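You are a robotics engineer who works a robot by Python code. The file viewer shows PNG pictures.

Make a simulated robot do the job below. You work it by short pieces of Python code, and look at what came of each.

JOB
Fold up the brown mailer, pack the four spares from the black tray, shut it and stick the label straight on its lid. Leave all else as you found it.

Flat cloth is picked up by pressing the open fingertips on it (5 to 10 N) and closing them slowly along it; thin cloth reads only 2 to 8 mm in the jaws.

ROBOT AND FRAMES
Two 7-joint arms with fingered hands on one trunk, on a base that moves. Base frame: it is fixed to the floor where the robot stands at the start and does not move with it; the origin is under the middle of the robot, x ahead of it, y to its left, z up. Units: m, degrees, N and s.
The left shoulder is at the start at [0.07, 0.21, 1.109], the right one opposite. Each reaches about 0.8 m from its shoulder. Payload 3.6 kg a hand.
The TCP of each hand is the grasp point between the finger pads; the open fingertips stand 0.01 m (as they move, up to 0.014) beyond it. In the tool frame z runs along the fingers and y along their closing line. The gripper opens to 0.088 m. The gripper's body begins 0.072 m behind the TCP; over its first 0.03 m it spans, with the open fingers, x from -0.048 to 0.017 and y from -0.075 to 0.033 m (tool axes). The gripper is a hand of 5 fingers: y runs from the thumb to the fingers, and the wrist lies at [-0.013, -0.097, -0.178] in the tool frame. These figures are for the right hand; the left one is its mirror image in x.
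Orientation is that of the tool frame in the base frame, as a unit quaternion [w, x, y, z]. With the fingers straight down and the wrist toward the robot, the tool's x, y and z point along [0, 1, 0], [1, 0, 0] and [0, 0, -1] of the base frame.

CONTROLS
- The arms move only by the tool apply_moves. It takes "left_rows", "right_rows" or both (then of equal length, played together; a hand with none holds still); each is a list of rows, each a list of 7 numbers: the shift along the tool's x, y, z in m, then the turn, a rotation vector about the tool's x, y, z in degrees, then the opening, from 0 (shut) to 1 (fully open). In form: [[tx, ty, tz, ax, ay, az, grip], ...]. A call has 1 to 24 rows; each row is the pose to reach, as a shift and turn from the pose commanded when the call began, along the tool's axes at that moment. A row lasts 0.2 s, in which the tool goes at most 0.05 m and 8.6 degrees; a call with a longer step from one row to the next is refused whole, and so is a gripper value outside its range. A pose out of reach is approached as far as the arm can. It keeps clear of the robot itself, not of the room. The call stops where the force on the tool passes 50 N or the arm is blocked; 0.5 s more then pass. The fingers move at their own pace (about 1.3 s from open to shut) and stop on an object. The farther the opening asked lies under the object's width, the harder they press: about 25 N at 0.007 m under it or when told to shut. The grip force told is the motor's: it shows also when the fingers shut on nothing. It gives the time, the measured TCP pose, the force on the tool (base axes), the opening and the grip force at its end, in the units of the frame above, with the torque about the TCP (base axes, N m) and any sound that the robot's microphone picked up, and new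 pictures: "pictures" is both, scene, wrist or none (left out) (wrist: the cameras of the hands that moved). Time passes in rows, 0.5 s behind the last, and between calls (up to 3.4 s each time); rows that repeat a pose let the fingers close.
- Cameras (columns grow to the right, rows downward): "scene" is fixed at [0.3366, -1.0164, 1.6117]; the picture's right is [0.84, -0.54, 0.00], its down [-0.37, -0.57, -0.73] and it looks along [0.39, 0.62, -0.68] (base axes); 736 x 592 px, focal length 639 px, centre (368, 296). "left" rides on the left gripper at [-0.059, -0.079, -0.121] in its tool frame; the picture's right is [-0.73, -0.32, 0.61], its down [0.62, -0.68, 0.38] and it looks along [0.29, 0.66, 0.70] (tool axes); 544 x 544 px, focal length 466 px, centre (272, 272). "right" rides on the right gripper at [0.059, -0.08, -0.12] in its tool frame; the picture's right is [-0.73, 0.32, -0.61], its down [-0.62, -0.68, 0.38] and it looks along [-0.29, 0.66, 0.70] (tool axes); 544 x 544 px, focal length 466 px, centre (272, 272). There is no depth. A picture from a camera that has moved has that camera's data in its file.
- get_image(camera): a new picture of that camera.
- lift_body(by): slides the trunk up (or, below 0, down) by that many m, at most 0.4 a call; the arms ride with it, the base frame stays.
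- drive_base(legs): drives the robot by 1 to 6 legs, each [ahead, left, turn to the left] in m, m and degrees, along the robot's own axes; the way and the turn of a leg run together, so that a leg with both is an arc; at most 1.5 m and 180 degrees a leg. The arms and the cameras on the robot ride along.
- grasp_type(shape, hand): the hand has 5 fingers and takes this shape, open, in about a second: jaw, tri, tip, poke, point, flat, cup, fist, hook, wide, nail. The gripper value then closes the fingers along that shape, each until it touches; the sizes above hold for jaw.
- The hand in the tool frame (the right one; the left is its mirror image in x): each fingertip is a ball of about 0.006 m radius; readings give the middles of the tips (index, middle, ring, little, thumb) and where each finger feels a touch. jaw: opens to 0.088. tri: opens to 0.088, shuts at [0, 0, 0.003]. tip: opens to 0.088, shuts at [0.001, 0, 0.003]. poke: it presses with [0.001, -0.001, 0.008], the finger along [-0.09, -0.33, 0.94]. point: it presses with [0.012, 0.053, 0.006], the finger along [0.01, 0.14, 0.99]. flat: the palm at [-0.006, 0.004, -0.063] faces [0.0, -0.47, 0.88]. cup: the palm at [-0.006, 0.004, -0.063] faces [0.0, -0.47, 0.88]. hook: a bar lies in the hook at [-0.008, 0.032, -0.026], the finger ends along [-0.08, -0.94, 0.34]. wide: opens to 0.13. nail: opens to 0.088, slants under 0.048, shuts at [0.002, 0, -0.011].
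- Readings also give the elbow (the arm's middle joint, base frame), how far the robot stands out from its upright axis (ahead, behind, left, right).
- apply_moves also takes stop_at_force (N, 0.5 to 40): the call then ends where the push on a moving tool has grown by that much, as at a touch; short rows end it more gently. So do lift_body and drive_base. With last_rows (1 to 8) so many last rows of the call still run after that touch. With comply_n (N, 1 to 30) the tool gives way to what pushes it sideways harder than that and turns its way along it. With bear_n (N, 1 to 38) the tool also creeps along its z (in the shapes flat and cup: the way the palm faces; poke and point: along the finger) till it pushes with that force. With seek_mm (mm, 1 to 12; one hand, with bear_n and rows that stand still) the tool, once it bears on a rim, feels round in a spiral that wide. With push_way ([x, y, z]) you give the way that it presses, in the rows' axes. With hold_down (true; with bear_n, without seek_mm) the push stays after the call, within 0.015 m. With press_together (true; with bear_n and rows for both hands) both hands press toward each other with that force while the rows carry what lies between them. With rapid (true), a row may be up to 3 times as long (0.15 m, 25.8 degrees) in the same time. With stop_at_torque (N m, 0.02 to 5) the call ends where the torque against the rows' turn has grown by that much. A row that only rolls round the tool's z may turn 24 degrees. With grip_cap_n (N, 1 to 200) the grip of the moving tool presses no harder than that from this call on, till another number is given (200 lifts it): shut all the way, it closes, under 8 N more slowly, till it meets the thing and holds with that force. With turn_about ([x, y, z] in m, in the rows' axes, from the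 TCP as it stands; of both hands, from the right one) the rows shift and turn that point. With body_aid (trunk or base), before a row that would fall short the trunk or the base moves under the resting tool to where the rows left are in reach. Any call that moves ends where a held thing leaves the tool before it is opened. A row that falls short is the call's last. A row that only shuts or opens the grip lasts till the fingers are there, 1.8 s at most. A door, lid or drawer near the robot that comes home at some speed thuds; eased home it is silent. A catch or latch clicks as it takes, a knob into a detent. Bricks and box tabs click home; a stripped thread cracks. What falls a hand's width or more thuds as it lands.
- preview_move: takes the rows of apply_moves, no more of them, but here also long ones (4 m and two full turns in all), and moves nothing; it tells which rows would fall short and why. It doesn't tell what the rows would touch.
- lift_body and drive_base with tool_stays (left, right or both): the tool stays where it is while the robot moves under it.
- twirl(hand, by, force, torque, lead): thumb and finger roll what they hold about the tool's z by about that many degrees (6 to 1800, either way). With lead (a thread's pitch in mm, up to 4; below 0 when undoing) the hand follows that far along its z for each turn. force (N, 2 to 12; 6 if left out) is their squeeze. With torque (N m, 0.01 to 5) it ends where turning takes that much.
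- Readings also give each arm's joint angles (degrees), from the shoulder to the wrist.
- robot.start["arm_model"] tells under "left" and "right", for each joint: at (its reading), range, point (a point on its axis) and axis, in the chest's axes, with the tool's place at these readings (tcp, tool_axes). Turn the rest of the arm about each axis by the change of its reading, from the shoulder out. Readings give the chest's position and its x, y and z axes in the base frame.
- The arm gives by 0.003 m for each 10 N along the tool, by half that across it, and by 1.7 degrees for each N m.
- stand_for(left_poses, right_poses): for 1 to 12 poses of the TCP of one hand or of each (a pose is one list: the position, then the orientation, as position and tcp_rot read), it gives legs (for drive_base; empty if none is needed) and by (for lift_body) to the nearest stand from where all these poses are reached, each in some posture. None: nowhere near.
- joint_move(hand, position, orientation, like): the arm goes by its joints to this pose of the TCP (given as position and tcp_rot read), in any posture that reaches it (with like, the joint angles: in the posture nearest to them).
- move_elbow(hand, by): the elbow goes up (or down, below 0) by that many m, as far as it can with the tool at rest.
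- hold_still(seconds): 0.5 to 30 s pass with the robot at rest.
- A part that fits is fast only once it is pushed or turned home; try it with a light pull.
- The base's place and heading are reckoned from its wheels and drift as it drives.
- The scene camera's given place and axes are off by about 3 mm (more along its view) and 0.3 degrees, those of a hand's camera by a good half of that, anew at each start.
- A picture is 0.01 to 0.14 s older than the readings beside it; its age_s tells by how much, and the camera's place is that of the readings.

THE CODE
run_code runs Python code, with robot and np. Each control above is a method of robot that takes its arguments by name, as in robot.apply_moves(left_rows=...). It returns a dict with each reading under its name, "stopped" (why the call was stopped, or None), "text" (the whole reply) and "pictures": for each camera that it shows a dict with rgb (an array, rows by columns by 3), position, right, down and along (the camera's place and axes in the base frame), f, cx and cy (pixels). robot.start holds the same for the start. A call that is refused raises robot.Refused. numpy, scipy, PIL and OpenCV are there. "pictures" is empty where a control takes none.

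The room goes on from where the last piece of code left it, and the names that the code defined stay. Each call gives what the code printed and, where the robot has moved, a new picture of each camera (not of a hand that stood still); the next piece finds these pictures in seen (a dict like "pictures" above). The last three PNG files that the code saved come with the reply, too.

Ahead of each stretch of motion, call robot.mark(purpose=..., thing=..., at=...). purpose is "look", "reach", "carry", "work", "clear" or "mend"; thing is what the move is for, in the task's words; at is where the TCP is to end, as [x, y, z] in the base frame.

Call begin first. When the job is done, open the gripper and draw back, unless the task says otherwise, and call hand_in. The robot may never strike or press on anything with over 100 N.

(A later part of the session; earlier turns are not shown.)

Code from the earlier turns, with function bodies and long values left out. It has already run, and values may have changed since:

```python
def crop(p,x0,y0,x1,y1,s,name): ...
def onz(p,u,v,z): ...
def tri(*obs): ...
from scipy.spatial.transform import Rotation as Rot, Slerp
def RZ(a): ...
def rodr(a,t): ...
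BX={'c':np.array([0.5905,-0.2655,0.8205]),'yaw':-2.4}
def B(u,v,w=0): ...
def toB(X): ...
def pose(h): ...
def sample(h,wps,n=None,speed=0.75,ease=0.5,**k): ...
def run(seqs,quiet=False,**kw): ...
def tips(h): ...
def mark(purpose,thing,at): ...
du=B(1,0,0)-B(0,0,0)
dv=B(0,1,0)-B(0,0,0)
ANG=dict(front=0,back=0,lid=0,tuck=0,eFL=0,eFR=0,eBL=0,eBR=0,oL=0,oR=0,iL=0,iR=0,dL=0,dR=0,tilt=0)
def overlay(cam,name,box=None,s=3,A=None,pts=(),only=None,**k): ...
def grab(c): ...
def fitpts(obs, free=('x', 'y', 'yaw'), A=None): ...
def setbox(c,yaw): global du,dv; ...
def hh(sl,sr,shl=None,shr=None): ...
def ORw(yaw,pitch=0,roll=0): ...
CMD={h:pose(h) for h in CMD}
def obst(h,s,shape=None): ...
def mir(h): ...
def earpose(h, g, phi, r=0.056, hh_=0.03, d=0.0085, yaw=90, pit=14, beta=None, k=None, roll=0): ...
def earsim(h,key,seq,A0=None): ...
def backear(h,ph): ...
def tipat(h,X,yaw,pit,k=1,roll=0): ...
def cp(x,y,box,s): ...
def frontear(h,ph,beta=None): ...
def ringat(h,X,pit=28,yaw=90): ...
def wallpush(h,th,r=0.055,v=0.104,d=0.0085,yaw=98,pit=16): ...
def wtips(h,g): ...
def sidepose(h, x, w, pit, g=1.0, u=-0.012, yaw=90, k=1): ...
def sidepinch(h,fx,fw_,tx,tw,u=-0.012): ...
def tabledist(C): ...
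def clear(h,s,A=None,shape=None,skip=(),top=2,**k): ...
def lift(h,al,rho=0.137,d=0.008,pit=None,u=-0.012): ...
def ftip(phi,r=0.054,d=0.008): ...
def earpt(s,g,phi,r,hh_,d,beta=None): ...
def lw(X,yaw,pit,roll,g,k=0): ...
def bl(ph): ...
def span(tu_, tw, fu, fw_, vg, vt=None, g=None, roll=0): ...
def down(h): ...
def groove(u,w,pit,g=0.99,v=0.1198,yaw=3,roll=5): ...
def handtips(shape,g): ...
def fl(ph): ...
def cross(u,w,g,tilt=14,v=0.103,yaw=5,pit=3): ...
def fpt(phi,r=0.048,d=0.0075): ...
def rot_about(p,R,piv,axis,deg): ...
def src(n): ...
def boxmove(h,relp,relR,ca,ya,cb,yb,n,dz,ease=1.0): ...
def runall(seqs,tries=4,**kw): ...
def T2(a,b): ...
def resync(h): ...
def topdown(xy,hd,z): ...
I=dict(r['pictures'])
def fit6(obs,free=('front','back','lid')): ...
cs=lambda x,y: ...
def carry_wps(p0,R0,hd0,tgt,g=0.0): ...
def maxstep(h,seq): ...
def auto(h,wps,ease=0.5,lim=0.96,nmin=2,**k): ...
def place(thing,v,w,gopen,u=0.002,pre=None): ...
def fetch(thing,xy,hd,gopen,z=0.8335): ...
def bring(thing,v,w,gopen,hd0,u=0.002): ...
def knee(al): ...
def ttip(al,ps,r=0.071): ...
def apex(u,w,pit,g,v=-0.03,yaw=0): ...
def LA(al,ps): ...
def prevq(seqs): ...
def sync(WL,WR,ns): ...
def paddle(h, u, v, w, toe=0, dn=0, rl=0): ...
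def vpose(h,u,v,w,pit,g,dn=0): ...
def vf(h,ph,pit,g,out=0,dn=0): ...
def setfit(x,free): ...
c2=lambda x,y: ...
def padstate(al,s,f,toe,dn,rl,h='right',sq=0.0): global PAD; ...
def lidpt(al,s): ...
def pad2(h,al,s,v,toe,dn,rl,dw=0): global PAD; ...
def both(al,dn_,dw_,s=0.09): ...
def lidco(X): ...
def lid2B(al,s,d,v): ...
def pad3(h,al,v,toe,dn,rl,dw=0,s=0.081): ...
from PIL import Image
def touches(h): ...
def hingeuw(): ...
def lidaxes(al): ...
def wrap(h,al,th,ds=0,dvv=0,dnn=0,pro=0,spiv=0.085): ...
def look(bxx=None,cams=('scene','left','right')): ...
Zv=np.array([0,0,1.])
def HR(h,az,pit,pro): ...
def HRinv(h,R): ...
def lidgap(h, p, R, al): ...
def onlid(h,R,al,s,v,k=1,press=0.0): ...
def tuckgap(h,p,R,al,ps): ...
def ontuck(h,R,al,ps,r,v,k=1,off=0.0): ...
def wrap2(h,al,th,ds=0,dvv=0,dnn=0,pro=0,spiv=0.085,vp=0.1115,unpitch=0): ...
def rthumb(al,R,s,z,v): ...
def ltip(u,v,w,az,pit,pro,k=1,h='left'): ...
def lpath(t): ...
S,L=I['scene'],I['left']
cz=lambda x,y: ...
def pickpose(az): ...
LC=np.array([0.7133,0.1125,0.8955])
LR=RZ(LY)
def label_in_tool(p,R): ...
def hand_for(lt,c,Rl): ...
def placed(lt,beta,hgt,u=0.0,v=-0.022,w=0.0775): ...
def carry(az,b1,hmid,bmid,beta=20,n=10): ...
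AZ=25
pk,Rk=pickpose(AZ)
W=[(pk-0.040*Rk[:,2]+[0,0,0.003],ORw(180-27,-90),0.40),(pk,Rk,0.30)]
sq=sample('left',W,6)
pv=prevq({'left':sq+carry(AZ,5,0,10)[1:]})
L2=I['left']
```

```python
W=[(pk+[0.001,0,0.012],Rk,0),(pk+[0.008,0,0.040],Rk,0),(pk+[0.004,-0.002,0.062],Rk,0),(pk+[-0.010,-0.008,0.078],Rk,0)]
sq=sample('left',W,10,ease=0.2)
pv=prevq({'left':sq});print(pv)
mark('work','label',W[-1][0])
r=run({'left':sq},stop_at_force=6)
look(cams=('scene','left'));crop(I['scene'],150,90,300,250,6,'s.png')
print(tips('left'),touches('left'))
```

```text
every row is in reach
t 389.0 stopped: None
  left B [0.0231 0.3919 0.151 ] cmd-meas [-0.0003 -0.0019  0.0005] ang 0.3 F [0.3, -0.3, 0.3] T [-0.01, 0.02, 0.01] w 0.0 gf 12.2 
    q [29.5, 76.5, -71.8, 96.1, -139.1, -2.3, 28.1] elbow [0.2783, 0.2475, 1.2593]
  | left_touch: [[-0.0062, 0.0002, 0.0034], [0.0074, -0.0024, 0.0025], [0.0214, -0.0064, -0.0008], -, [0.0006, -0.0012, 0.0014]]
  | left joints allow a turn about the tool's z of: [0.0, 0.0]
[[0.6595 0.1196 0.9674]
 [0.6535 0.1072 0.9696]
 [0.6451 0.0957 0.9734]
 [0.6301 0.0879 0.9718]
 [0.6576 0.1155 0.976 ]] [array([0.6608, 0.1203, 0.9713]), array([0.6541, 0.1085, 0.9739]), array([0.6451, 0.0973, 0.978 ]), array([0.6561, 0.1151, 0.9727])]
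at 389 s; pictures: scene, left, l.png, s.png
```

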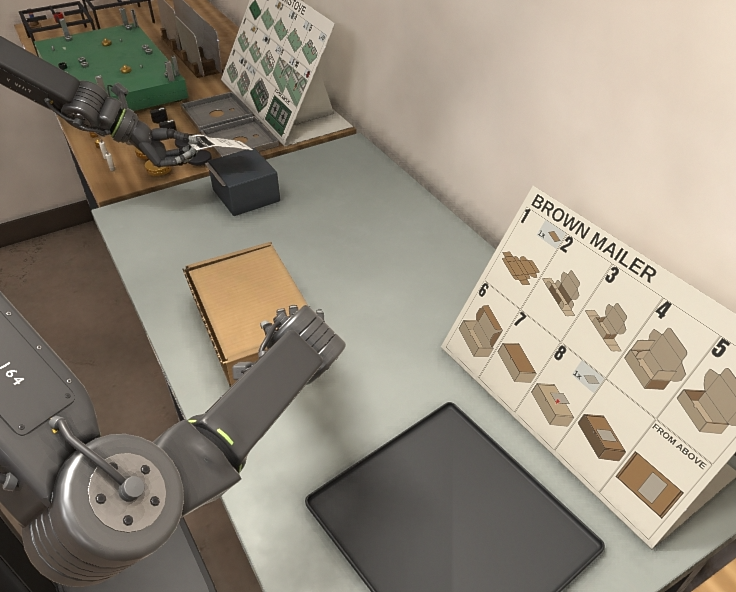

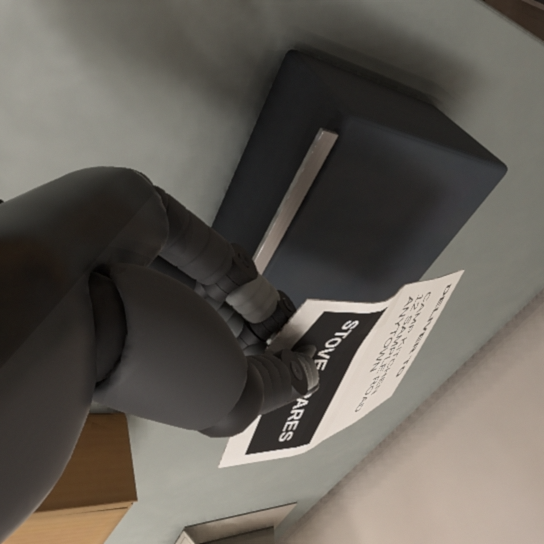

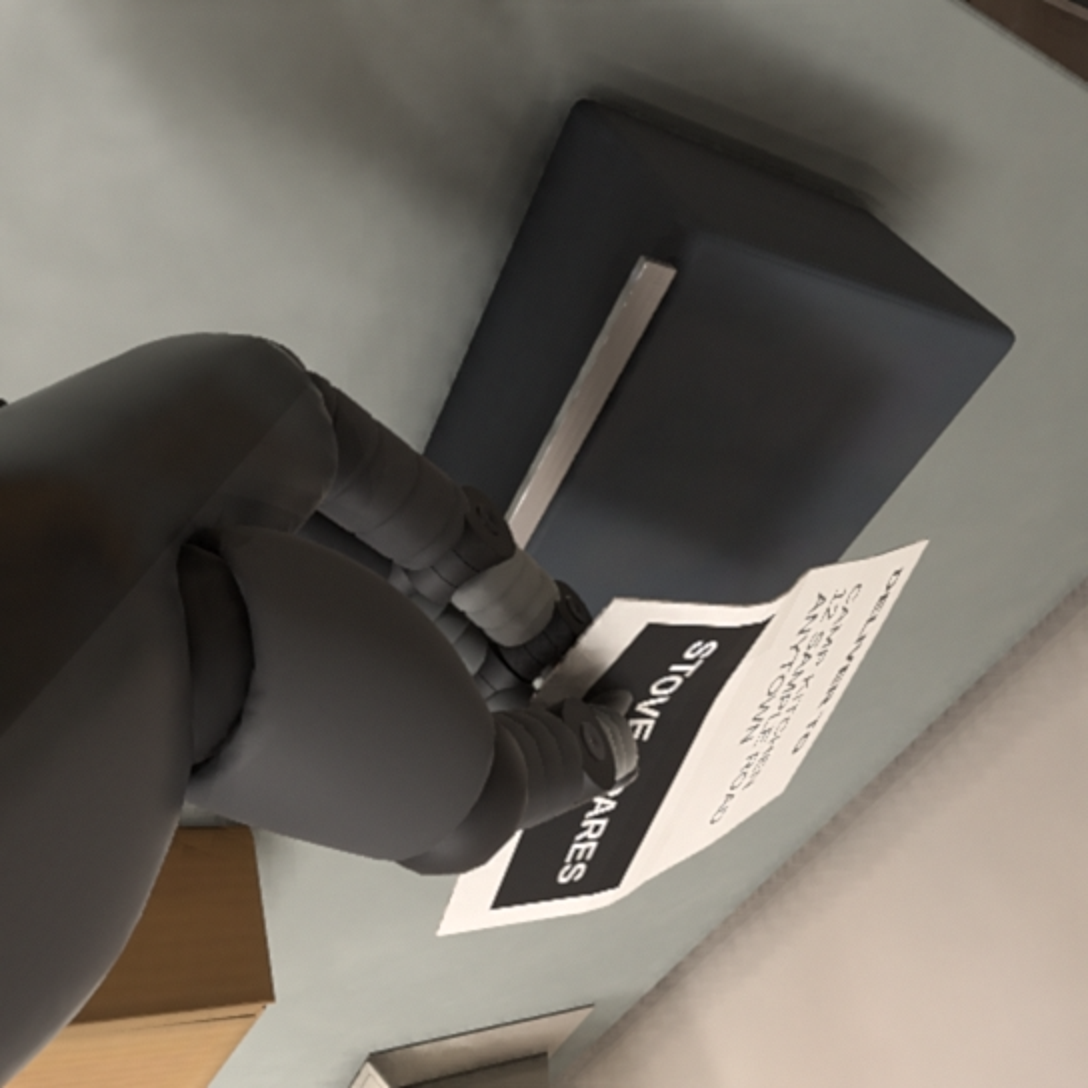

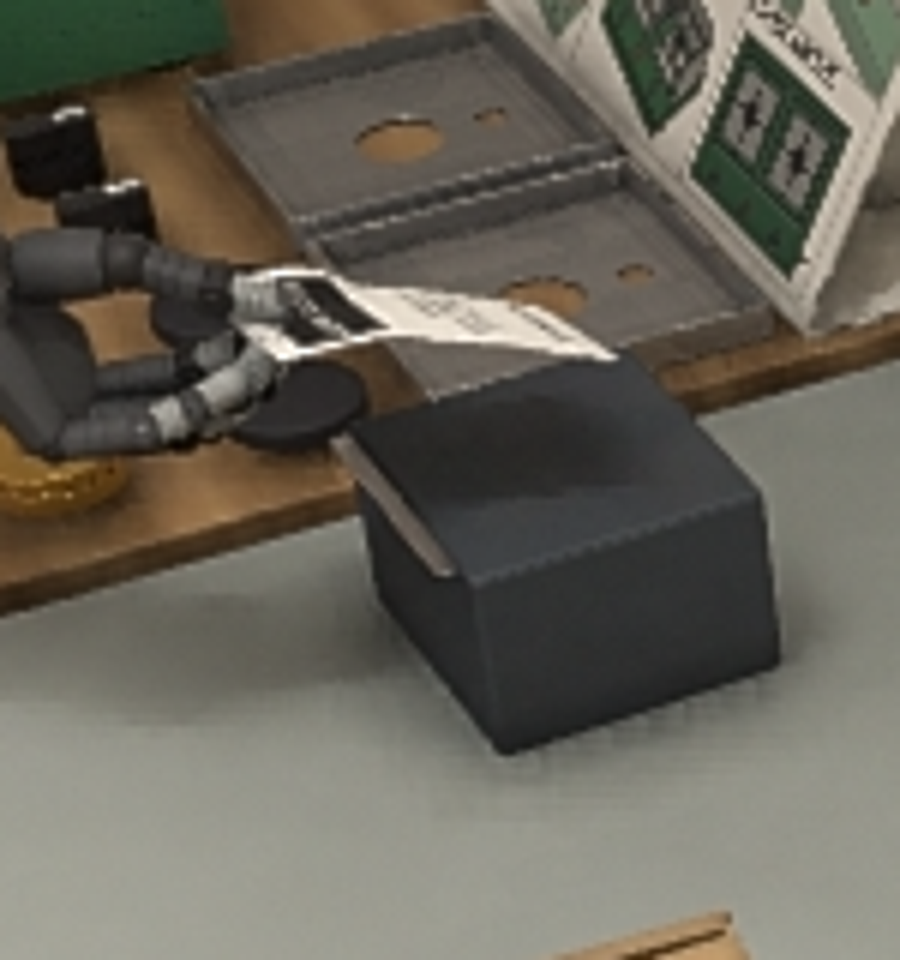

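```python
S,L=I['scene'],I['left']
crop(S,180,120,265,165,13,'s.png')
crop(L,200,250,480,480,4,'l.png')
I['right']=grab('right');Image.fromarray(I['right']['rgb']).resize((1088,1088),Image.BICUBIC).save('r.png')
```

```text
at 389 s; pictures: s.png, l.png, r.png
```

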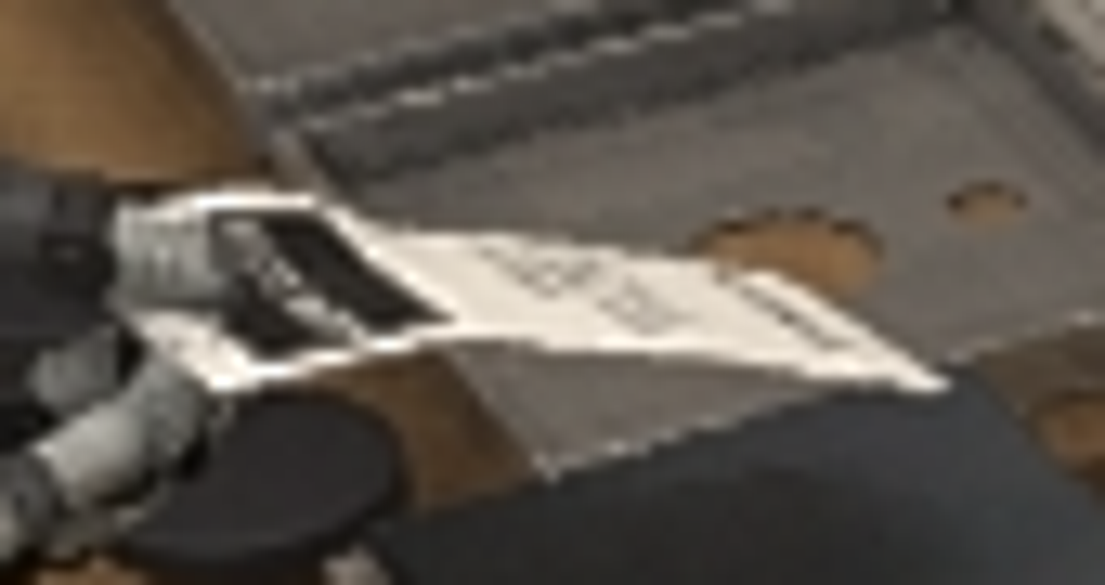

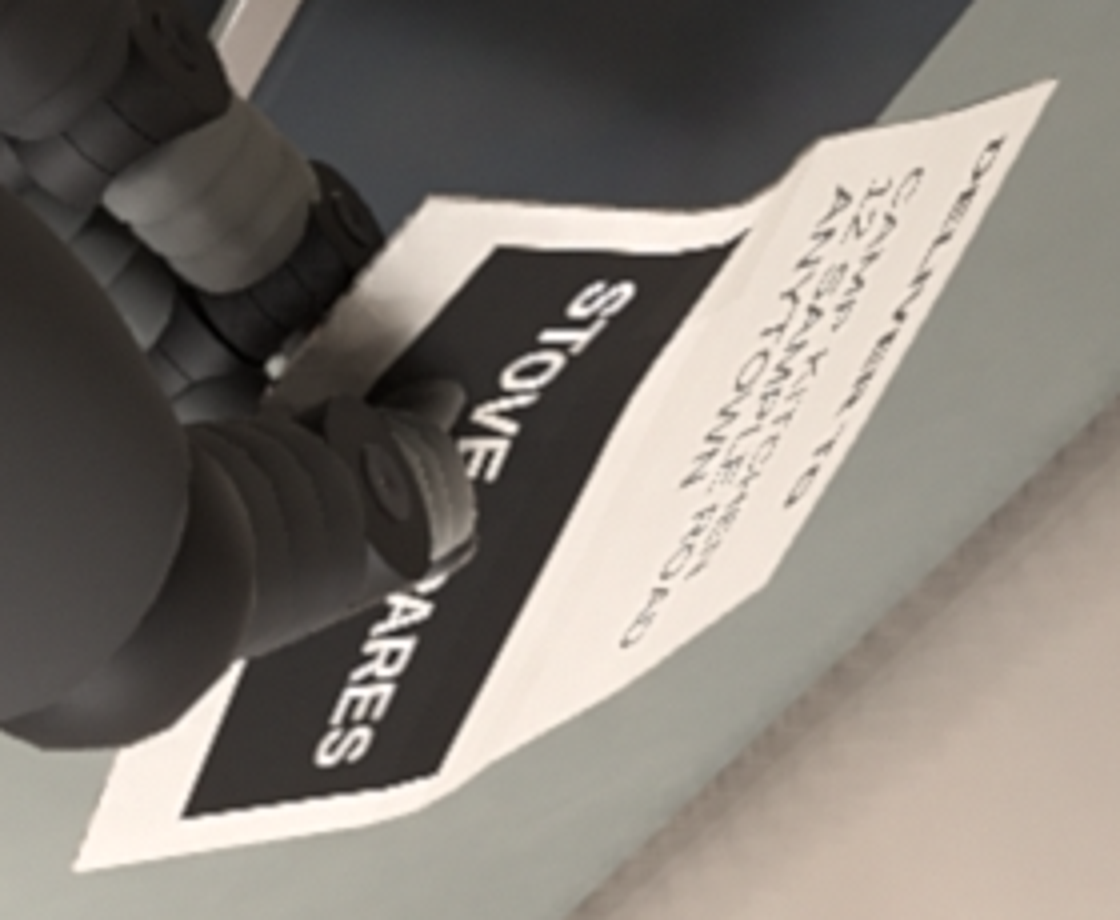

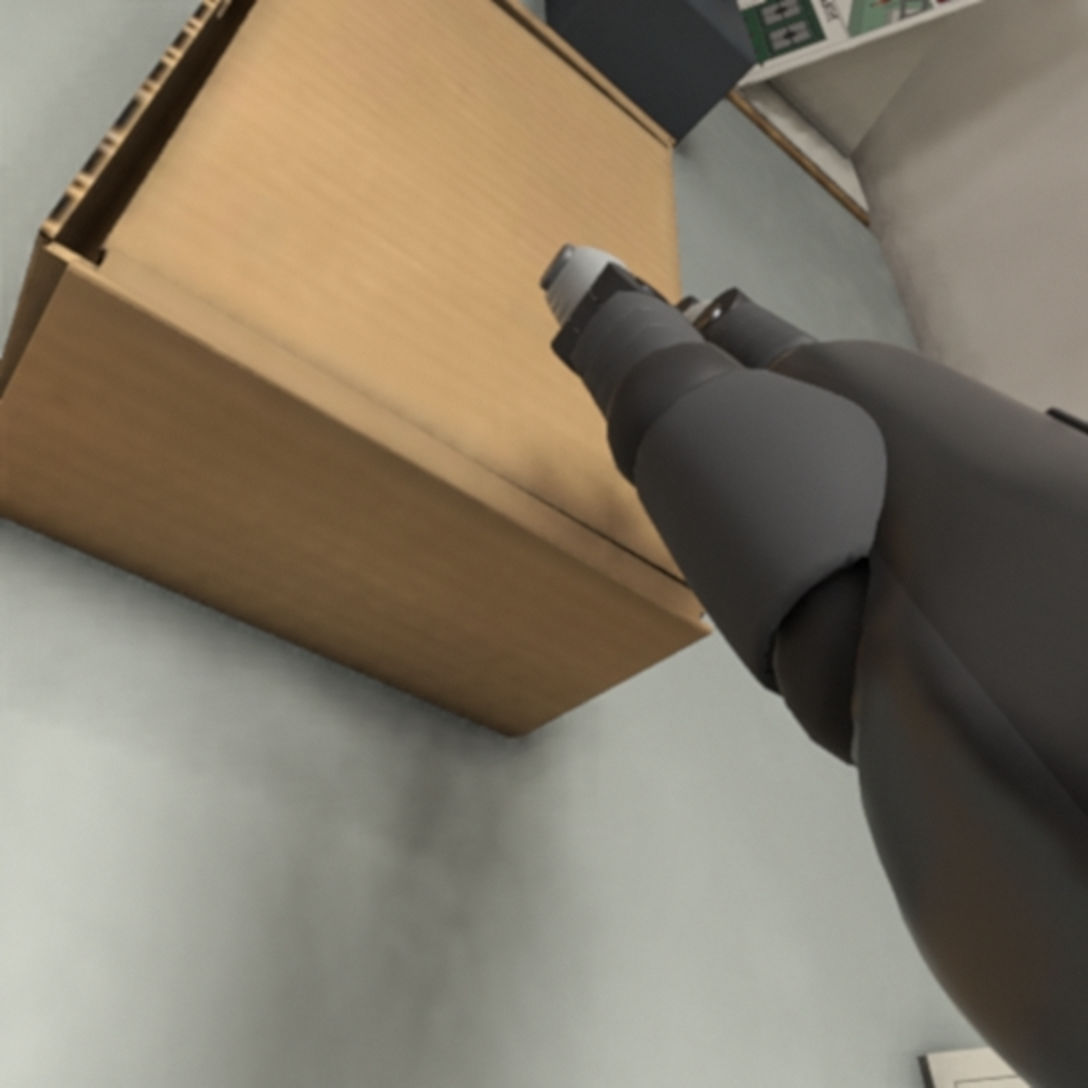

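```python
cS=lambda x,y:(180+x/13,120+y/13);cL=lambda x,y:(200+x/4,250+y/4)
LP={}
for nme,a,b in (('nearR',cS(222,393),cL(74,870)),('farL',cS(770,272),cL(1057,80)),('farR',cS(950,386),cL(768,585)),('blackFR',cS(455,320),cL(438,774)),('blackNR',cS(258,360),cL(182,818)),('blackFL',cS(322,212),cL(748,229)),('blackNL',cS(205,212),cL(496,246))):
    X,e=tri((S,*a),(L,*b));LP[nme]=X;print(nme,X,e)
d=LP['farL']-LP['farR'];print('far edge',np.linalg.norm(d),np.degrees(np.arctan2(-d[0],d[1])),np.degrees(np.arcsin(d[2]/np.linalg.norm(d))))
d=LP['blackFL']-LP['blackFR'];print('black edge',np.linalg.norm(d),np.degrees(np.arctan2(-d[0],d[1])),np.degrees(np.arcsin(d[2]/np.linalg.norm(d))))
print(pose('left')[0],(LP['farL']+LP['farR'])/2,(LP['blackFL']+LP['blackFR'])/2)
crop(S,170,230,345,400,6,'s.png')
```

```text
nearR [0.6447 0.0702 0.9841] [0.0001, 0.0001]
farL [0.755  0.1362 0.9394] [0.0003, 0.0003]
farR [0.7537 0.061  0.9561] [0.0005, 0.0005]
blackFR [0.6827 0.0748 0.9821] [0.0001, 0.0001]
blackNR [0.6529 0.0768 0.9838] [0.0001, 0.0001]
blackFL [0.6857 0.1397 0.969 ] [0.0001, 0.0001]
blackNL [0.6639 0.1377 0.9723] [0.0042, 0.0042]
far edge 0.07706610151834835 -0.9862701560081272 -12.529936926185195
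black edge 0.06634132843603166 -2.5955114954852756 -11.39374052448764
[0.6551 0.1162 0.9715] [0.7544 0.0986 0.9477] [0.6842 0.1072 0.9755]
at 389 s; pictures: s.png
```

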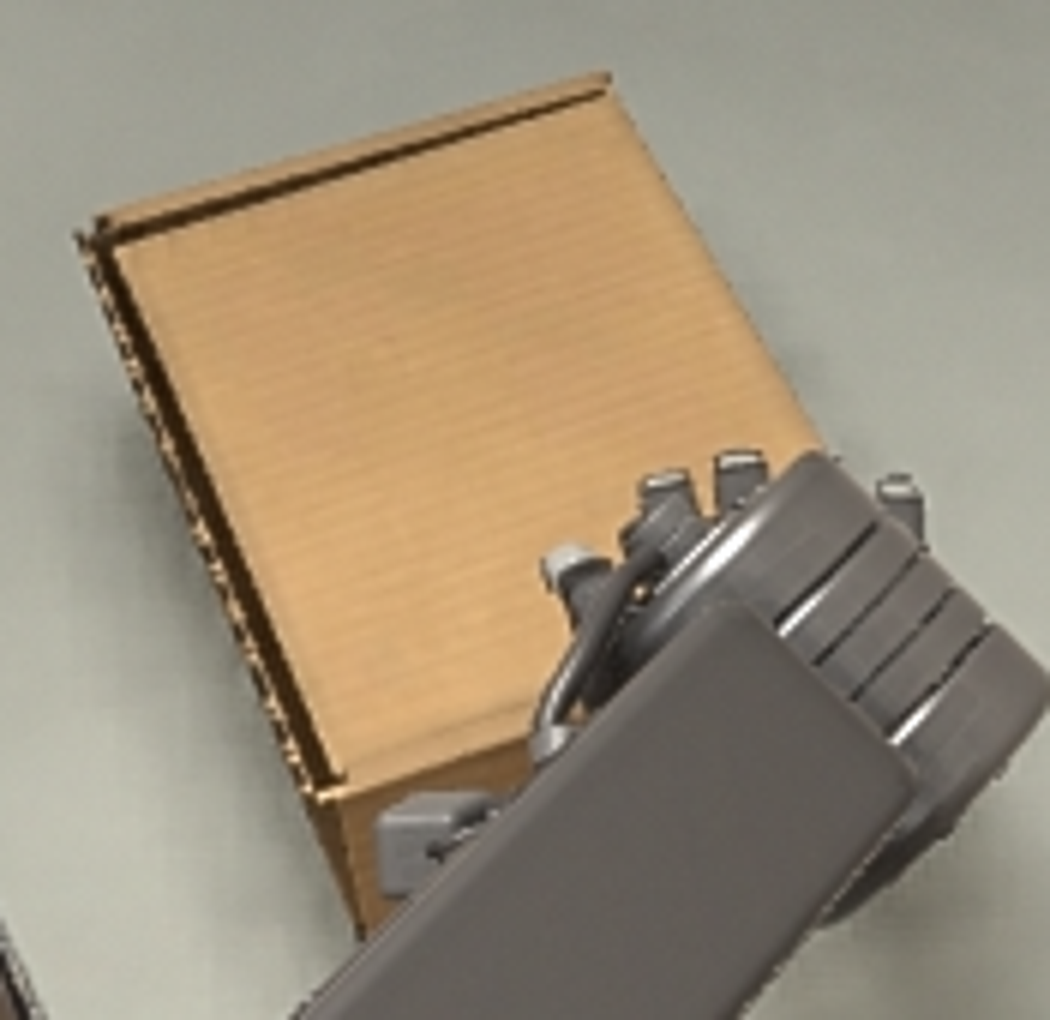

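```python
c6=lambda x,y:(170+x/6,230+y/6)
Rr=I['right']
ANG.update(lid=90.5,tuck=86)
obs=[(S,'lid',2,*c6(113,247)),(S,'lid',1,*c6(337,775)),(S,'front',6,*c6(78,236)),(S,'front',1,*c6(308,795)),(S,'oL',2,*c6(609,74)),(S,'oL',1,*c6(95,219)),(S,'oR',1,*c6(340,800)),(S,'oR',0,*c6(364,938)),
(Rr,'oR',3,259,368),(Rr,'oR',2,355,315),(Rr,'oR',1,35,132),(Rr,'front',1,21,117),(Rr,'oL',2,338,71)]
a,c,yaw=fitpts(obs,('x','y','yaw','back','front'))
ANG.update(a);setbox(c,yaw);HL=hingeuw();ANG['lid']=181.2-ANG['back']
def edge_dir(cam,p0,p1,z,half=3,n=40):
    g=cam['rgb'].astype(float).mean(2);from scipy.ndimage import map_coordinates,gaussian_filter1d
    p0=np.array(p0,float);p1=np.array(p1,float);t=(p1-p0)/np.linalg.norm(p1-p0);nn=np.array([-t[1],t[0]]);pts=[]
    for f in np.linspace(0.08,0.92,n):
        o=np.linspace(-half,half,61);X=p0+(p1-p0)*f+o[:,None]*nn;v=map_coordinates(g,[X[:,1]-0.5,X[:,0]-0.5],order=3);d=np.abs(gaussian_filter1d(v,4,order=1));d[:6]=0;d[-6:]=0;pts.append(onz(cam,*X[d.argmax()],z))
    pts=np.array(pts)[:,:2];m=pts.mean(0);u_,s_,vt=np.linalg.svd(pts-m);d=vt[0]*np.sign(vt[0][np.abs(vt[0]).argmax()]);return round(float((np.degrees(np.arctan2(d[1],d[0]))+45)%90-45),2),toB([*m,z]).round(4),round(float(s_[1]/np.sqrt(n)),5)
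print('lid front',edge_dir(S,c6(116,247),c6(337,772),0.8955,half=1.6))
print('lid left',edge_dir(S,c6(118,247),c6(605,97),0.897,half=1.2))
print('lid back',edge_dir(S,c6(612,90),c6(822,452),0.898))
print('left wall',edge_dir(S,c6(100,215),c6(605,72),0.901,half=1.6))
print('right cam wall bottom',edge_dir(Rr,(0,258),(257,368),0.819,half=5))
print('right cam lid front',edge_dir(Rr,(52,124),(128,0),0.8955,half=4))
```

```text
{'x': np.float64(0.584), 'y': np.float64(-0.272), 'yaw': np.float64(-7.0357), 'back': np.float64(89.3412), 'front': np.float64(84.9982)} res [-0.1 -0.3 -0.5  0.  -1.1  1.1 -0.9  2.5 -0.7  1.2 -1.4  1.4 -2.6  0.4  1.2 11.   0.4  1.7  5.2 -1.   1.7 -5.4 -0.2  1.6  1.4  0. ]
lid front (-6.94, array([-0.0728, -0.0037,  0.075 ]), 0.00017)
lid left (-4.92, array([0.0011, 0.1136, 0.0765]), 0.00026)
lid back (-7.21, array([0.0796, 0.0275, 0.0775]), 0.00088)
left wall (-6.07, array([0.0016, 0.1224, 0.0805]), 0.00185)
right cam wall bottom (-7.19, array([-0.0034, -0.1199, -0.0015]), 7e-05)
right cam lid front (-7.03, array([-0.0752, -0.063 ,  0.075 ]), 5e-05)
at 389 s; pictures: none, as the robot has not moved
```

```python
setbox([0.585,-0.2715,0.8205],-7.05)
pm,Rm=pose('left')
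ey=LP['farL']-LP['farR'];ey/=np.linalg.norm(ey)
ey=RZ(-0.6)@ey
ex=np.cross(ey,Zv);ex/=np.linalg.norm(ex);F0=np.c_[ex,ey,np.cross(ex,ey)]
FM=(LP['farL']+LP['farR'])/2
LT=(Rm.T@(FM-pm),Rm.T@F0)
print('far mid in label frame from TCP',F0.T@(FM-pm))
def place(beta,h,u=0.059,v=-0.022,roll=0,yaw=0):
    F1=rodr(Zv,np.radians(yaw))@rodr(dv,np.radians(beta))@rodr(du,np.radians(roll))@RZ(BX['yaw']);R=F1@LT[1].T;return B(u,v,0.078+h)-R@LT[0],R,0.0
for b in (4,8,12,16):
    s=place(b,0);print(b,toB(s[0]).round(3),clear('left',(s[0],s[1],0.0),top=3),clear('left',(s[0],s[1],0.15),top=1),hh(s,CMD['right']+(1.0,)))
p0,R0=CMD['left']
def carry2(beta,tb,hup=0.0,n=12,h=0.035):
    p3,R3,_=place(beta,h);sl=Slerp([0,1],Rot.from_matrix([R0,R3]));out=[]
    for i in range(1,n+1):
        t=i/n;te=0.5*t+0.5*(3*t*t-2*t**3);tr=np.clip((te-tb)/(1-tb),0,1)
        out.append((p0+(p3-p0)*te+Zv*hup*np.sin(np.pi*te),sl(tr).as_matrix(),0.0))
    return out
for tb in (0,0.2,0.4):
    sq=carry2(10,tb);print(tb,maxstep('left',sq),prevq({'left':sq+[place(10,0)]})[:200])
```

```text
far mid in label frame from TCP [ 0.0997 -0.0093 -0.0264]
4 [-0.039 -0.013  0.111] [(-1, 'front', 'f2'), (0, 'lid', 'f1'), (0, 'tuck', 'f1')] [(-3, 'front', 'f2')] (85, 'f2', 'f0')
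8 [-0.036 -0.013  0.118] [(8, 'front', 'f2'), (9, 'lid', 'f1'), (10, 'tuck', 'f1')] [(6, 'front', 'f2')] (82, 'f2', 'f0')
12 [-0.033 -0.013  0.125] [(17, 'front', 'f2'), (18, 'lid', 'f1'), (19, 'tuck', 'f1')] [(16, 'front', 'f2')] (80, 'f2', 'f0')
16 [-0.03  -0.013  0.131] [(27, 'front', 'f2'), (27, 'lid', 'f1'), (28, 'tuck', 'f1')] [(25, 'front', 'f2')] (78, 'f2', 'f0')
0 (np.float64(0.8454584193079809), np.float64(0.20558221068644)) every row is in reach
0.2 (np.float64(0.8454584193079809), np.float64(0.25697776335804856)) every row is in reach
0.4 (np.float64(0.8454584193079809), np.float64(0.3426370178107309)) every row is in reach
at 389 s; pictures: scene
```

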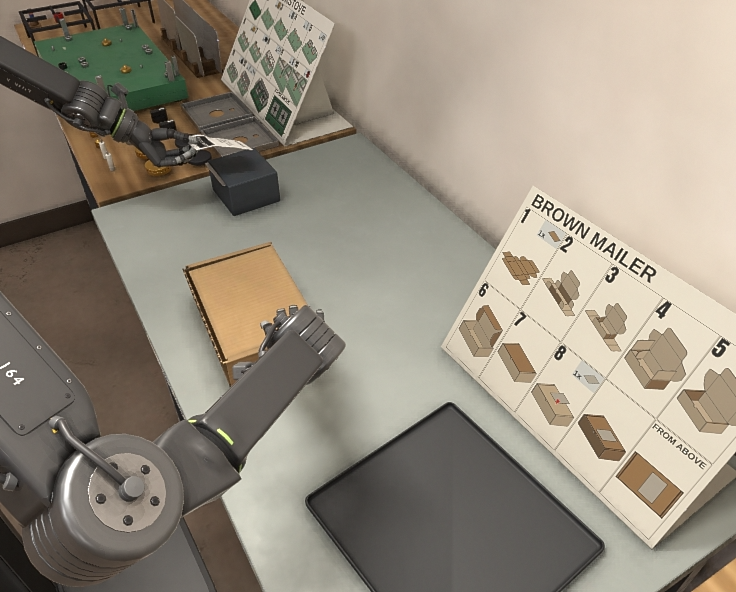

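```python
sq=carry2(9,0.1,hup=0.008,n=14,h=0.026)
pv=prevq({'left':sq+[place(9,0)]});print(pv)
if 'every row' in pv:
    mark('carry','label',place(9,0)[0])
    r=run({'left':sq})
    look();crop(I['scene'],170,210,345,380,6,'s.png')
    print(touches('left'))
```

```text
every row is in reach
t 393.6 stopped: None
  left B [-0.0363 -0.0115  0.1465] cmd-meas [ 0.0007 -0.0012 -0.0008] ang 0.2 F [0.4, 0.5, -0.5] T [0.0, -0.02, -0.04] w 0.0 gf 11.6 
    q [63.5, 21.6, -116.5, 119.8, 7.1, -75.4, -94.4] elbow [0.478, 0.0458, 1.1967]
  | left_touch: [[-0.0057, 0.0009, 0.0025], [0.0082, -0.0021, 0.0015], [0.0222, -0.0053, -0.0016], -, [0.0014, -0.001, 0.0014]]
  | left joints allow a turn about the tool's z of: [20.0, -290.0]
[array([ 0.5527, -0.2748,  0.9663]), array([ 0.5447, -0.2866,  0.9676]), array([ 0.5349, -0.2973,  0.9696]), array([ 0.5481, -0.2806,  0.9675])]
at 394 s; pictures: scene, left, l.png, r.png, s.png
```

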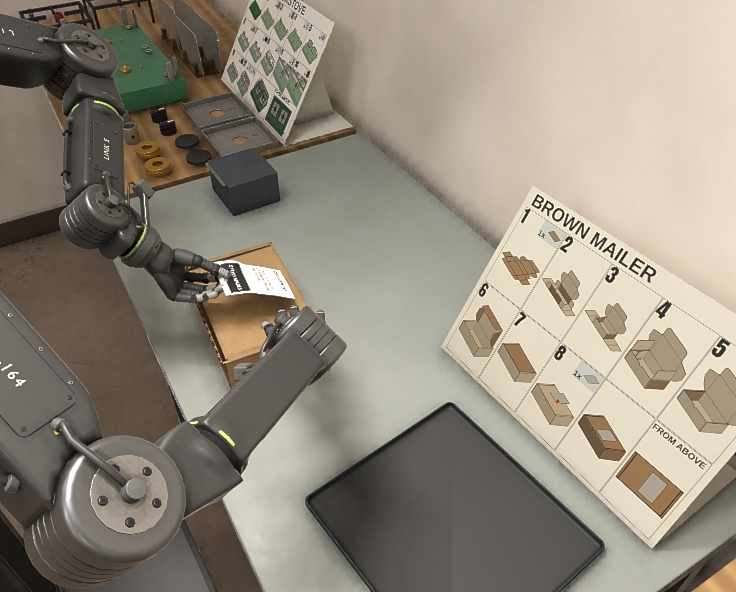

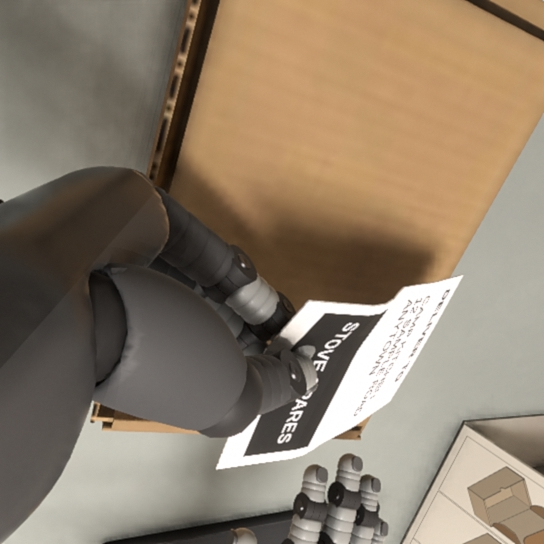

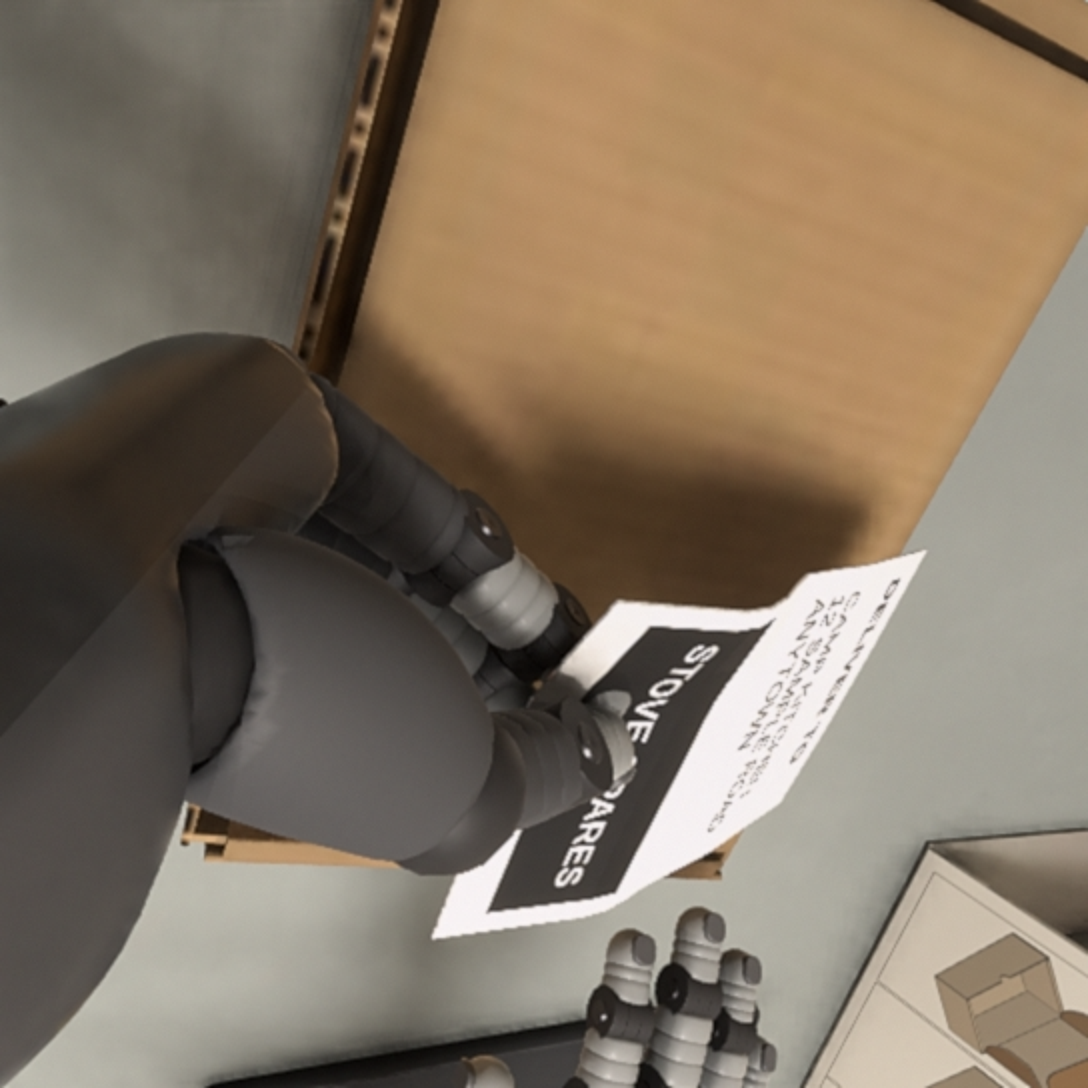

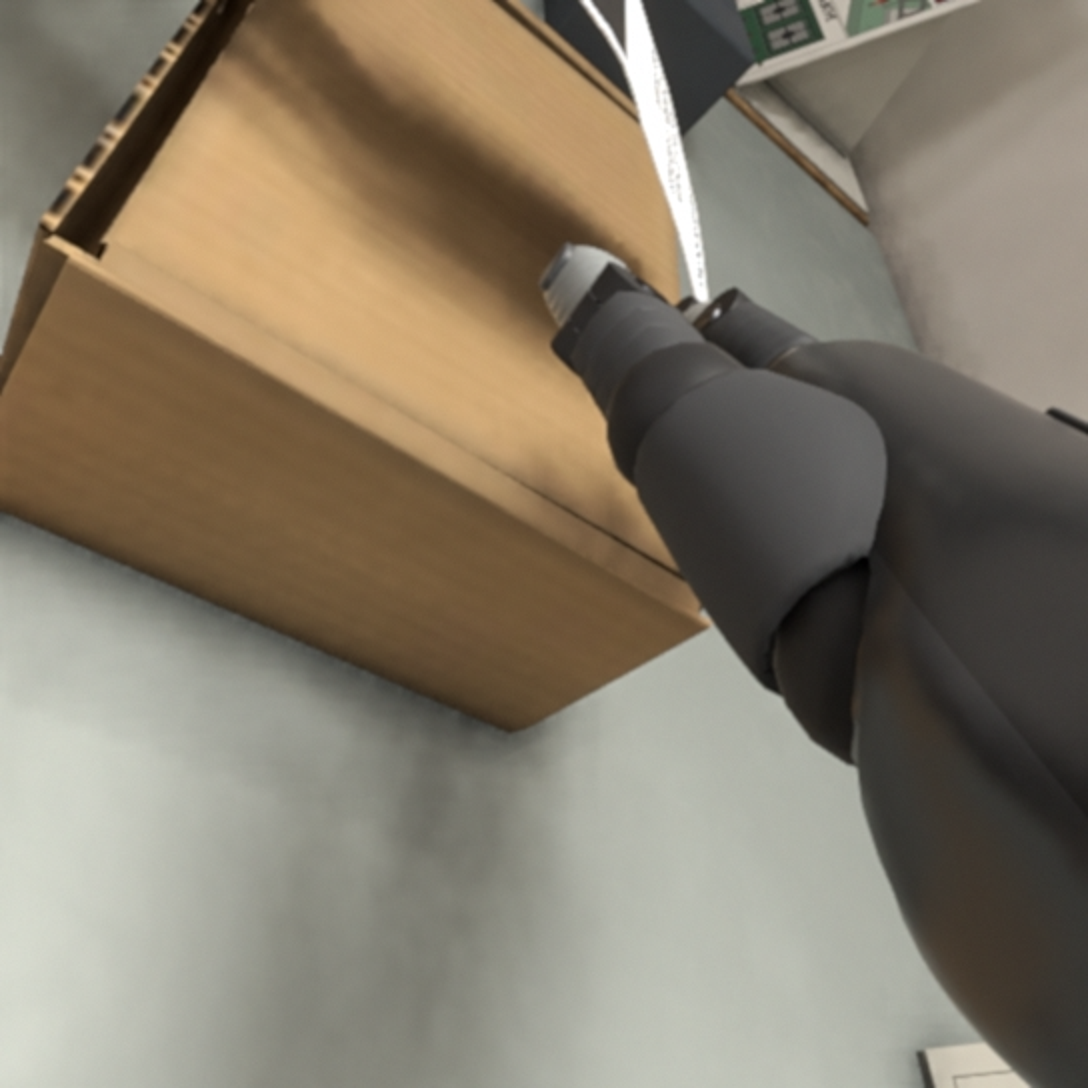

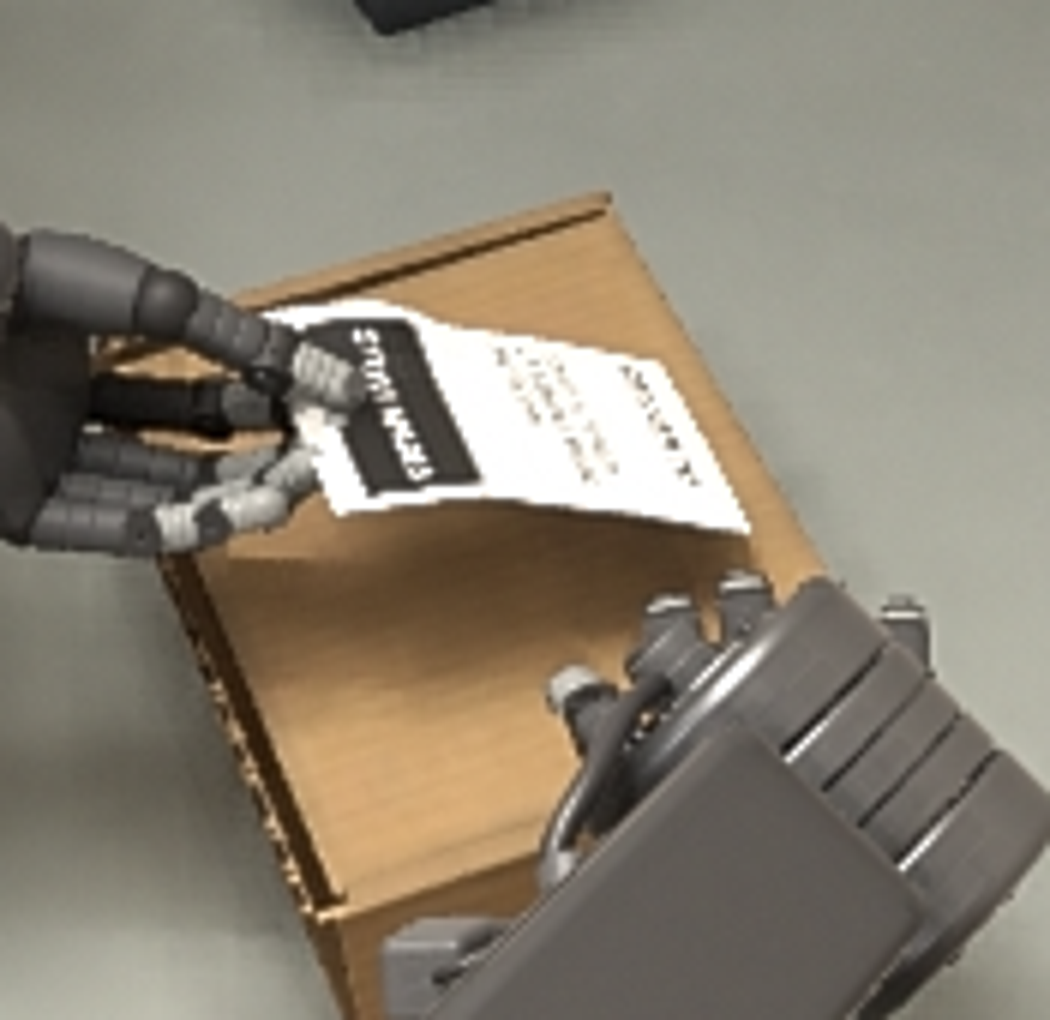

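```python
S,L,Rr=I['scene'],I['left'],I['right']
c6=lambda x,y:(170+x/6,210+y/6)
LP={}
for nme,a,b in (('nearR',c6(338,516),(215.5,469.5)),('farL',c6(657,359),(463.5,274.5)),('farR',c6(752,535),(389.5,401)),('blackFR',c6(484,484),(309,446)),('blackNR',c6(369,497),(243.5,456.5)),('blackFL',c6(411,320),(387.5,310.5)),('nearL',c6(258,313),(308,300.5))):
    X,e=tri((S,*a),(L,*b));LP[nme]=X;print(nme,toB(X),e)
for a,b in (('farR','farL'),('blackFR','blackFL'),('nearR','nearL')):
    d=toB(LP[b])-toB(LP[a]);print(a,'len %.4f yaw %.1f roll %.1f'%(np.linalg.norm(d),np.degrees(np.arctan2(-d[0],d[1])),np.degrees(np.arcsin(d[2]/np.linalg.norm(d)))),'mid',toB((LP[a]+LP[b])/2))
for a,b in (('nearR','farR'),('nearL','farL'),('blackFR','farR'),('blackFL','farL')):
    d=toB(LP[b])-toB(LP[a]);print(a,b,'len %.4f yaw %.1f'%(np.linalg.norm(d),np.degrees(np.arctan2(d[1],d[0]))))
print('lid back (left cam)',edge_dir(L,(543,116),(457,272),0.898,half=5))
print('lid front (left cam)',edge_dir(L,(219,2),(171,185),0.8955,half=4))
print('lid left (left cam)',edge_dir(L,(468,3),(543,41),0.8975,half=3))
overlay(L,'l.png',None,2,only=('lid','oL','oR','front'))
```

```text
nearR [-0.0467 -0.0594  0.1501] [0.0004, 0.0004]
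farL [0.0583 0.0151 0.1042] [0.0003, 0.0003]
farR [ 0.0571 -0.0622  0.1046] [0.0002, 0.0002]
blackFR [-0.0086 -0.0549  0.1425] [0.0002, 0.0002]
blackNR [-0.0375 -0.0543  0.1487] [0.0003, 0.0003]
blackFL [-0.0068  0.0116  0.1447] [0.0001, 0.0001]
nearL [-0.0442  0.0169  0.1567] [0.0, 0.0]
farR len 0.0774 yaw -0.9 roll -0.3 mid [ 0.0577 -0.0236  0.1044]
blackFR len 0.0666 yaw -1.5 roll 1.9 mid [-0.0077 -0.0216  0.1436]
nearR len 0.0766 yaw -1.9 roll 4.9 mid [-0.0454 -0.0212  0.1534]
nearR farR len 0.1133 yaw -1.6
nearL farL len 0.1152 yaw -1.0
blackFR farR len 0.0761 yaw -6.4
blackFL farL len 0.0768 yaw 3.1
lid back (left cam) (-7.0, array([0.0789, 0.0501, 0.0775]), 6e-05)
lid front (left cam) (-7.01, array([-0.0746,  0.0495,  0.075 ]), 4e-05)
lid left (left cam) (-6.55, array([0.0368, 0.1147, 0.077 ]), 3e-05)
at 394 s; pictures: l.png
```

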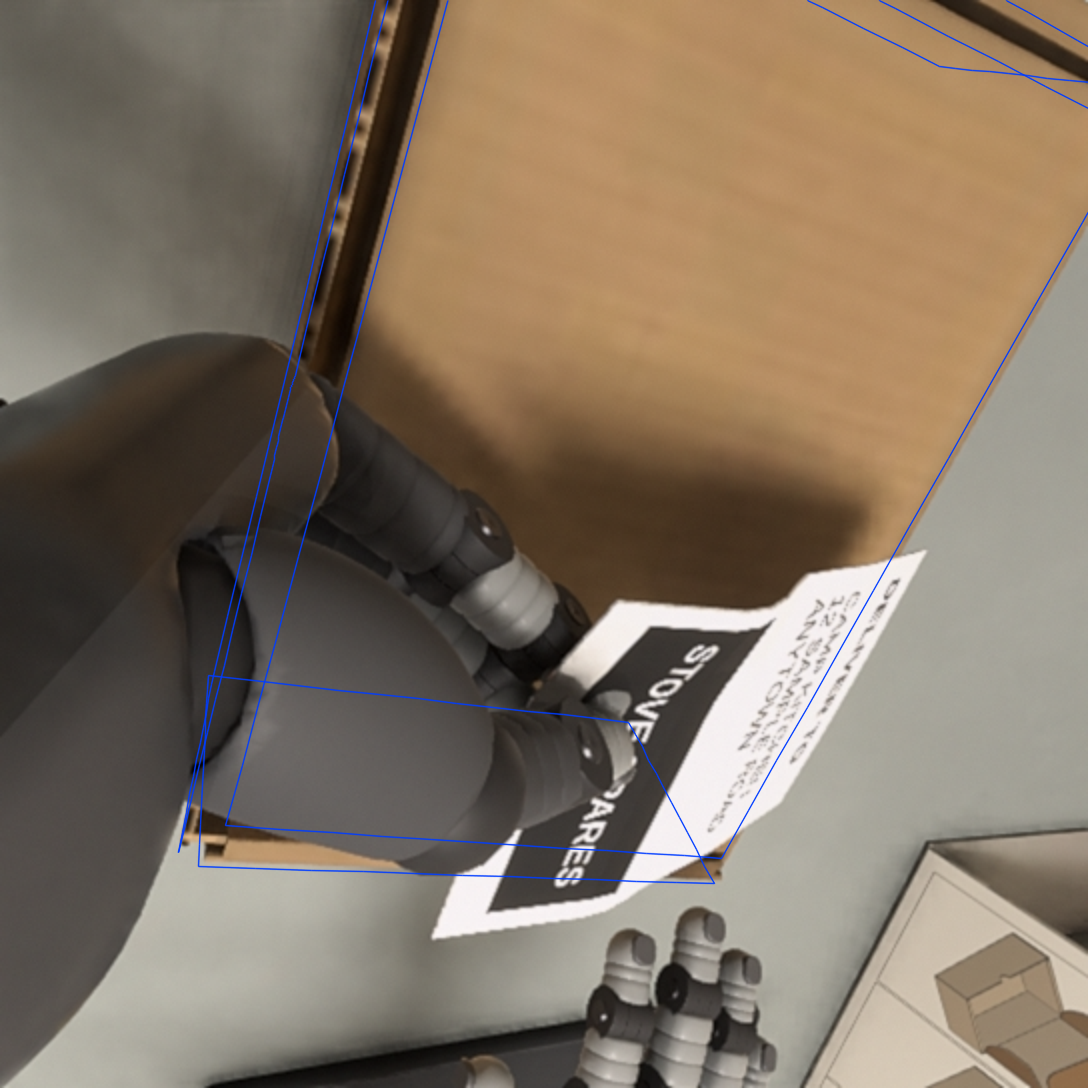

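```python
p0,R0=CMD['left'];FM=(LP['farL']+LP['farR'])/2
p1,R1=rot_about(p0,R0,FM,Zv,1.1);p1=p1+0.002*du+0.0015*dv
W=[(p1-0.012*Zv,R1,0),(p1-0.0295*Zv,R1,0)]
sq=sync(W,W,[3,4])['left']
print(clear('left',sq[-1],top=2));pv=prevq({'left':sq});print(pv)
if 'every row' in pv:
    mark('carry','label',W[-1][0])
    r=run({'left':sq})
    look();crop(I['scene'],170,210,345,380,6,'s.png')
    print(touches('left'))
```

```text
[(7, 'front', 'f2'), (8, 'lid', 'f1')]
every row is in reach
t 395.5 stopped: None
  left B [-0.0333 -0.012   0.1189] cmd-meas [-0.0004 -0.0009 -0.0027] ang 0.3 F [-0.3, -1.1, -0.3] T [0.03, 0.01, -0.02] w 0.0 gf 11.7 
    q [60.2, 20.4, -117.6, 114.5, 3.8, -73.3, -92.6] elbow [0.4679, 0.0418, 1.1799]
  | left_touch: [[-0.0029, -0.0002, 0.0017], [0.0079, -0.0023, 0.0021], [0.0212, -0.0051, -0.0008], -, [0.0013, -0.0012, 0.0013]]
  | left joints allow a turn about the tool's z of: [10.0, -280.0]
[array([ 0.5535, -0.2777,  0.9396]), array([ 0.5484, -0.2875,  0.9401]), array([ 0.5393, -0.2979,  0.9418]), array([ 0.5511, -0.2813,  0.9401])]
at 395 s; pictures: scene, left, l.png, r.png, s.png
```

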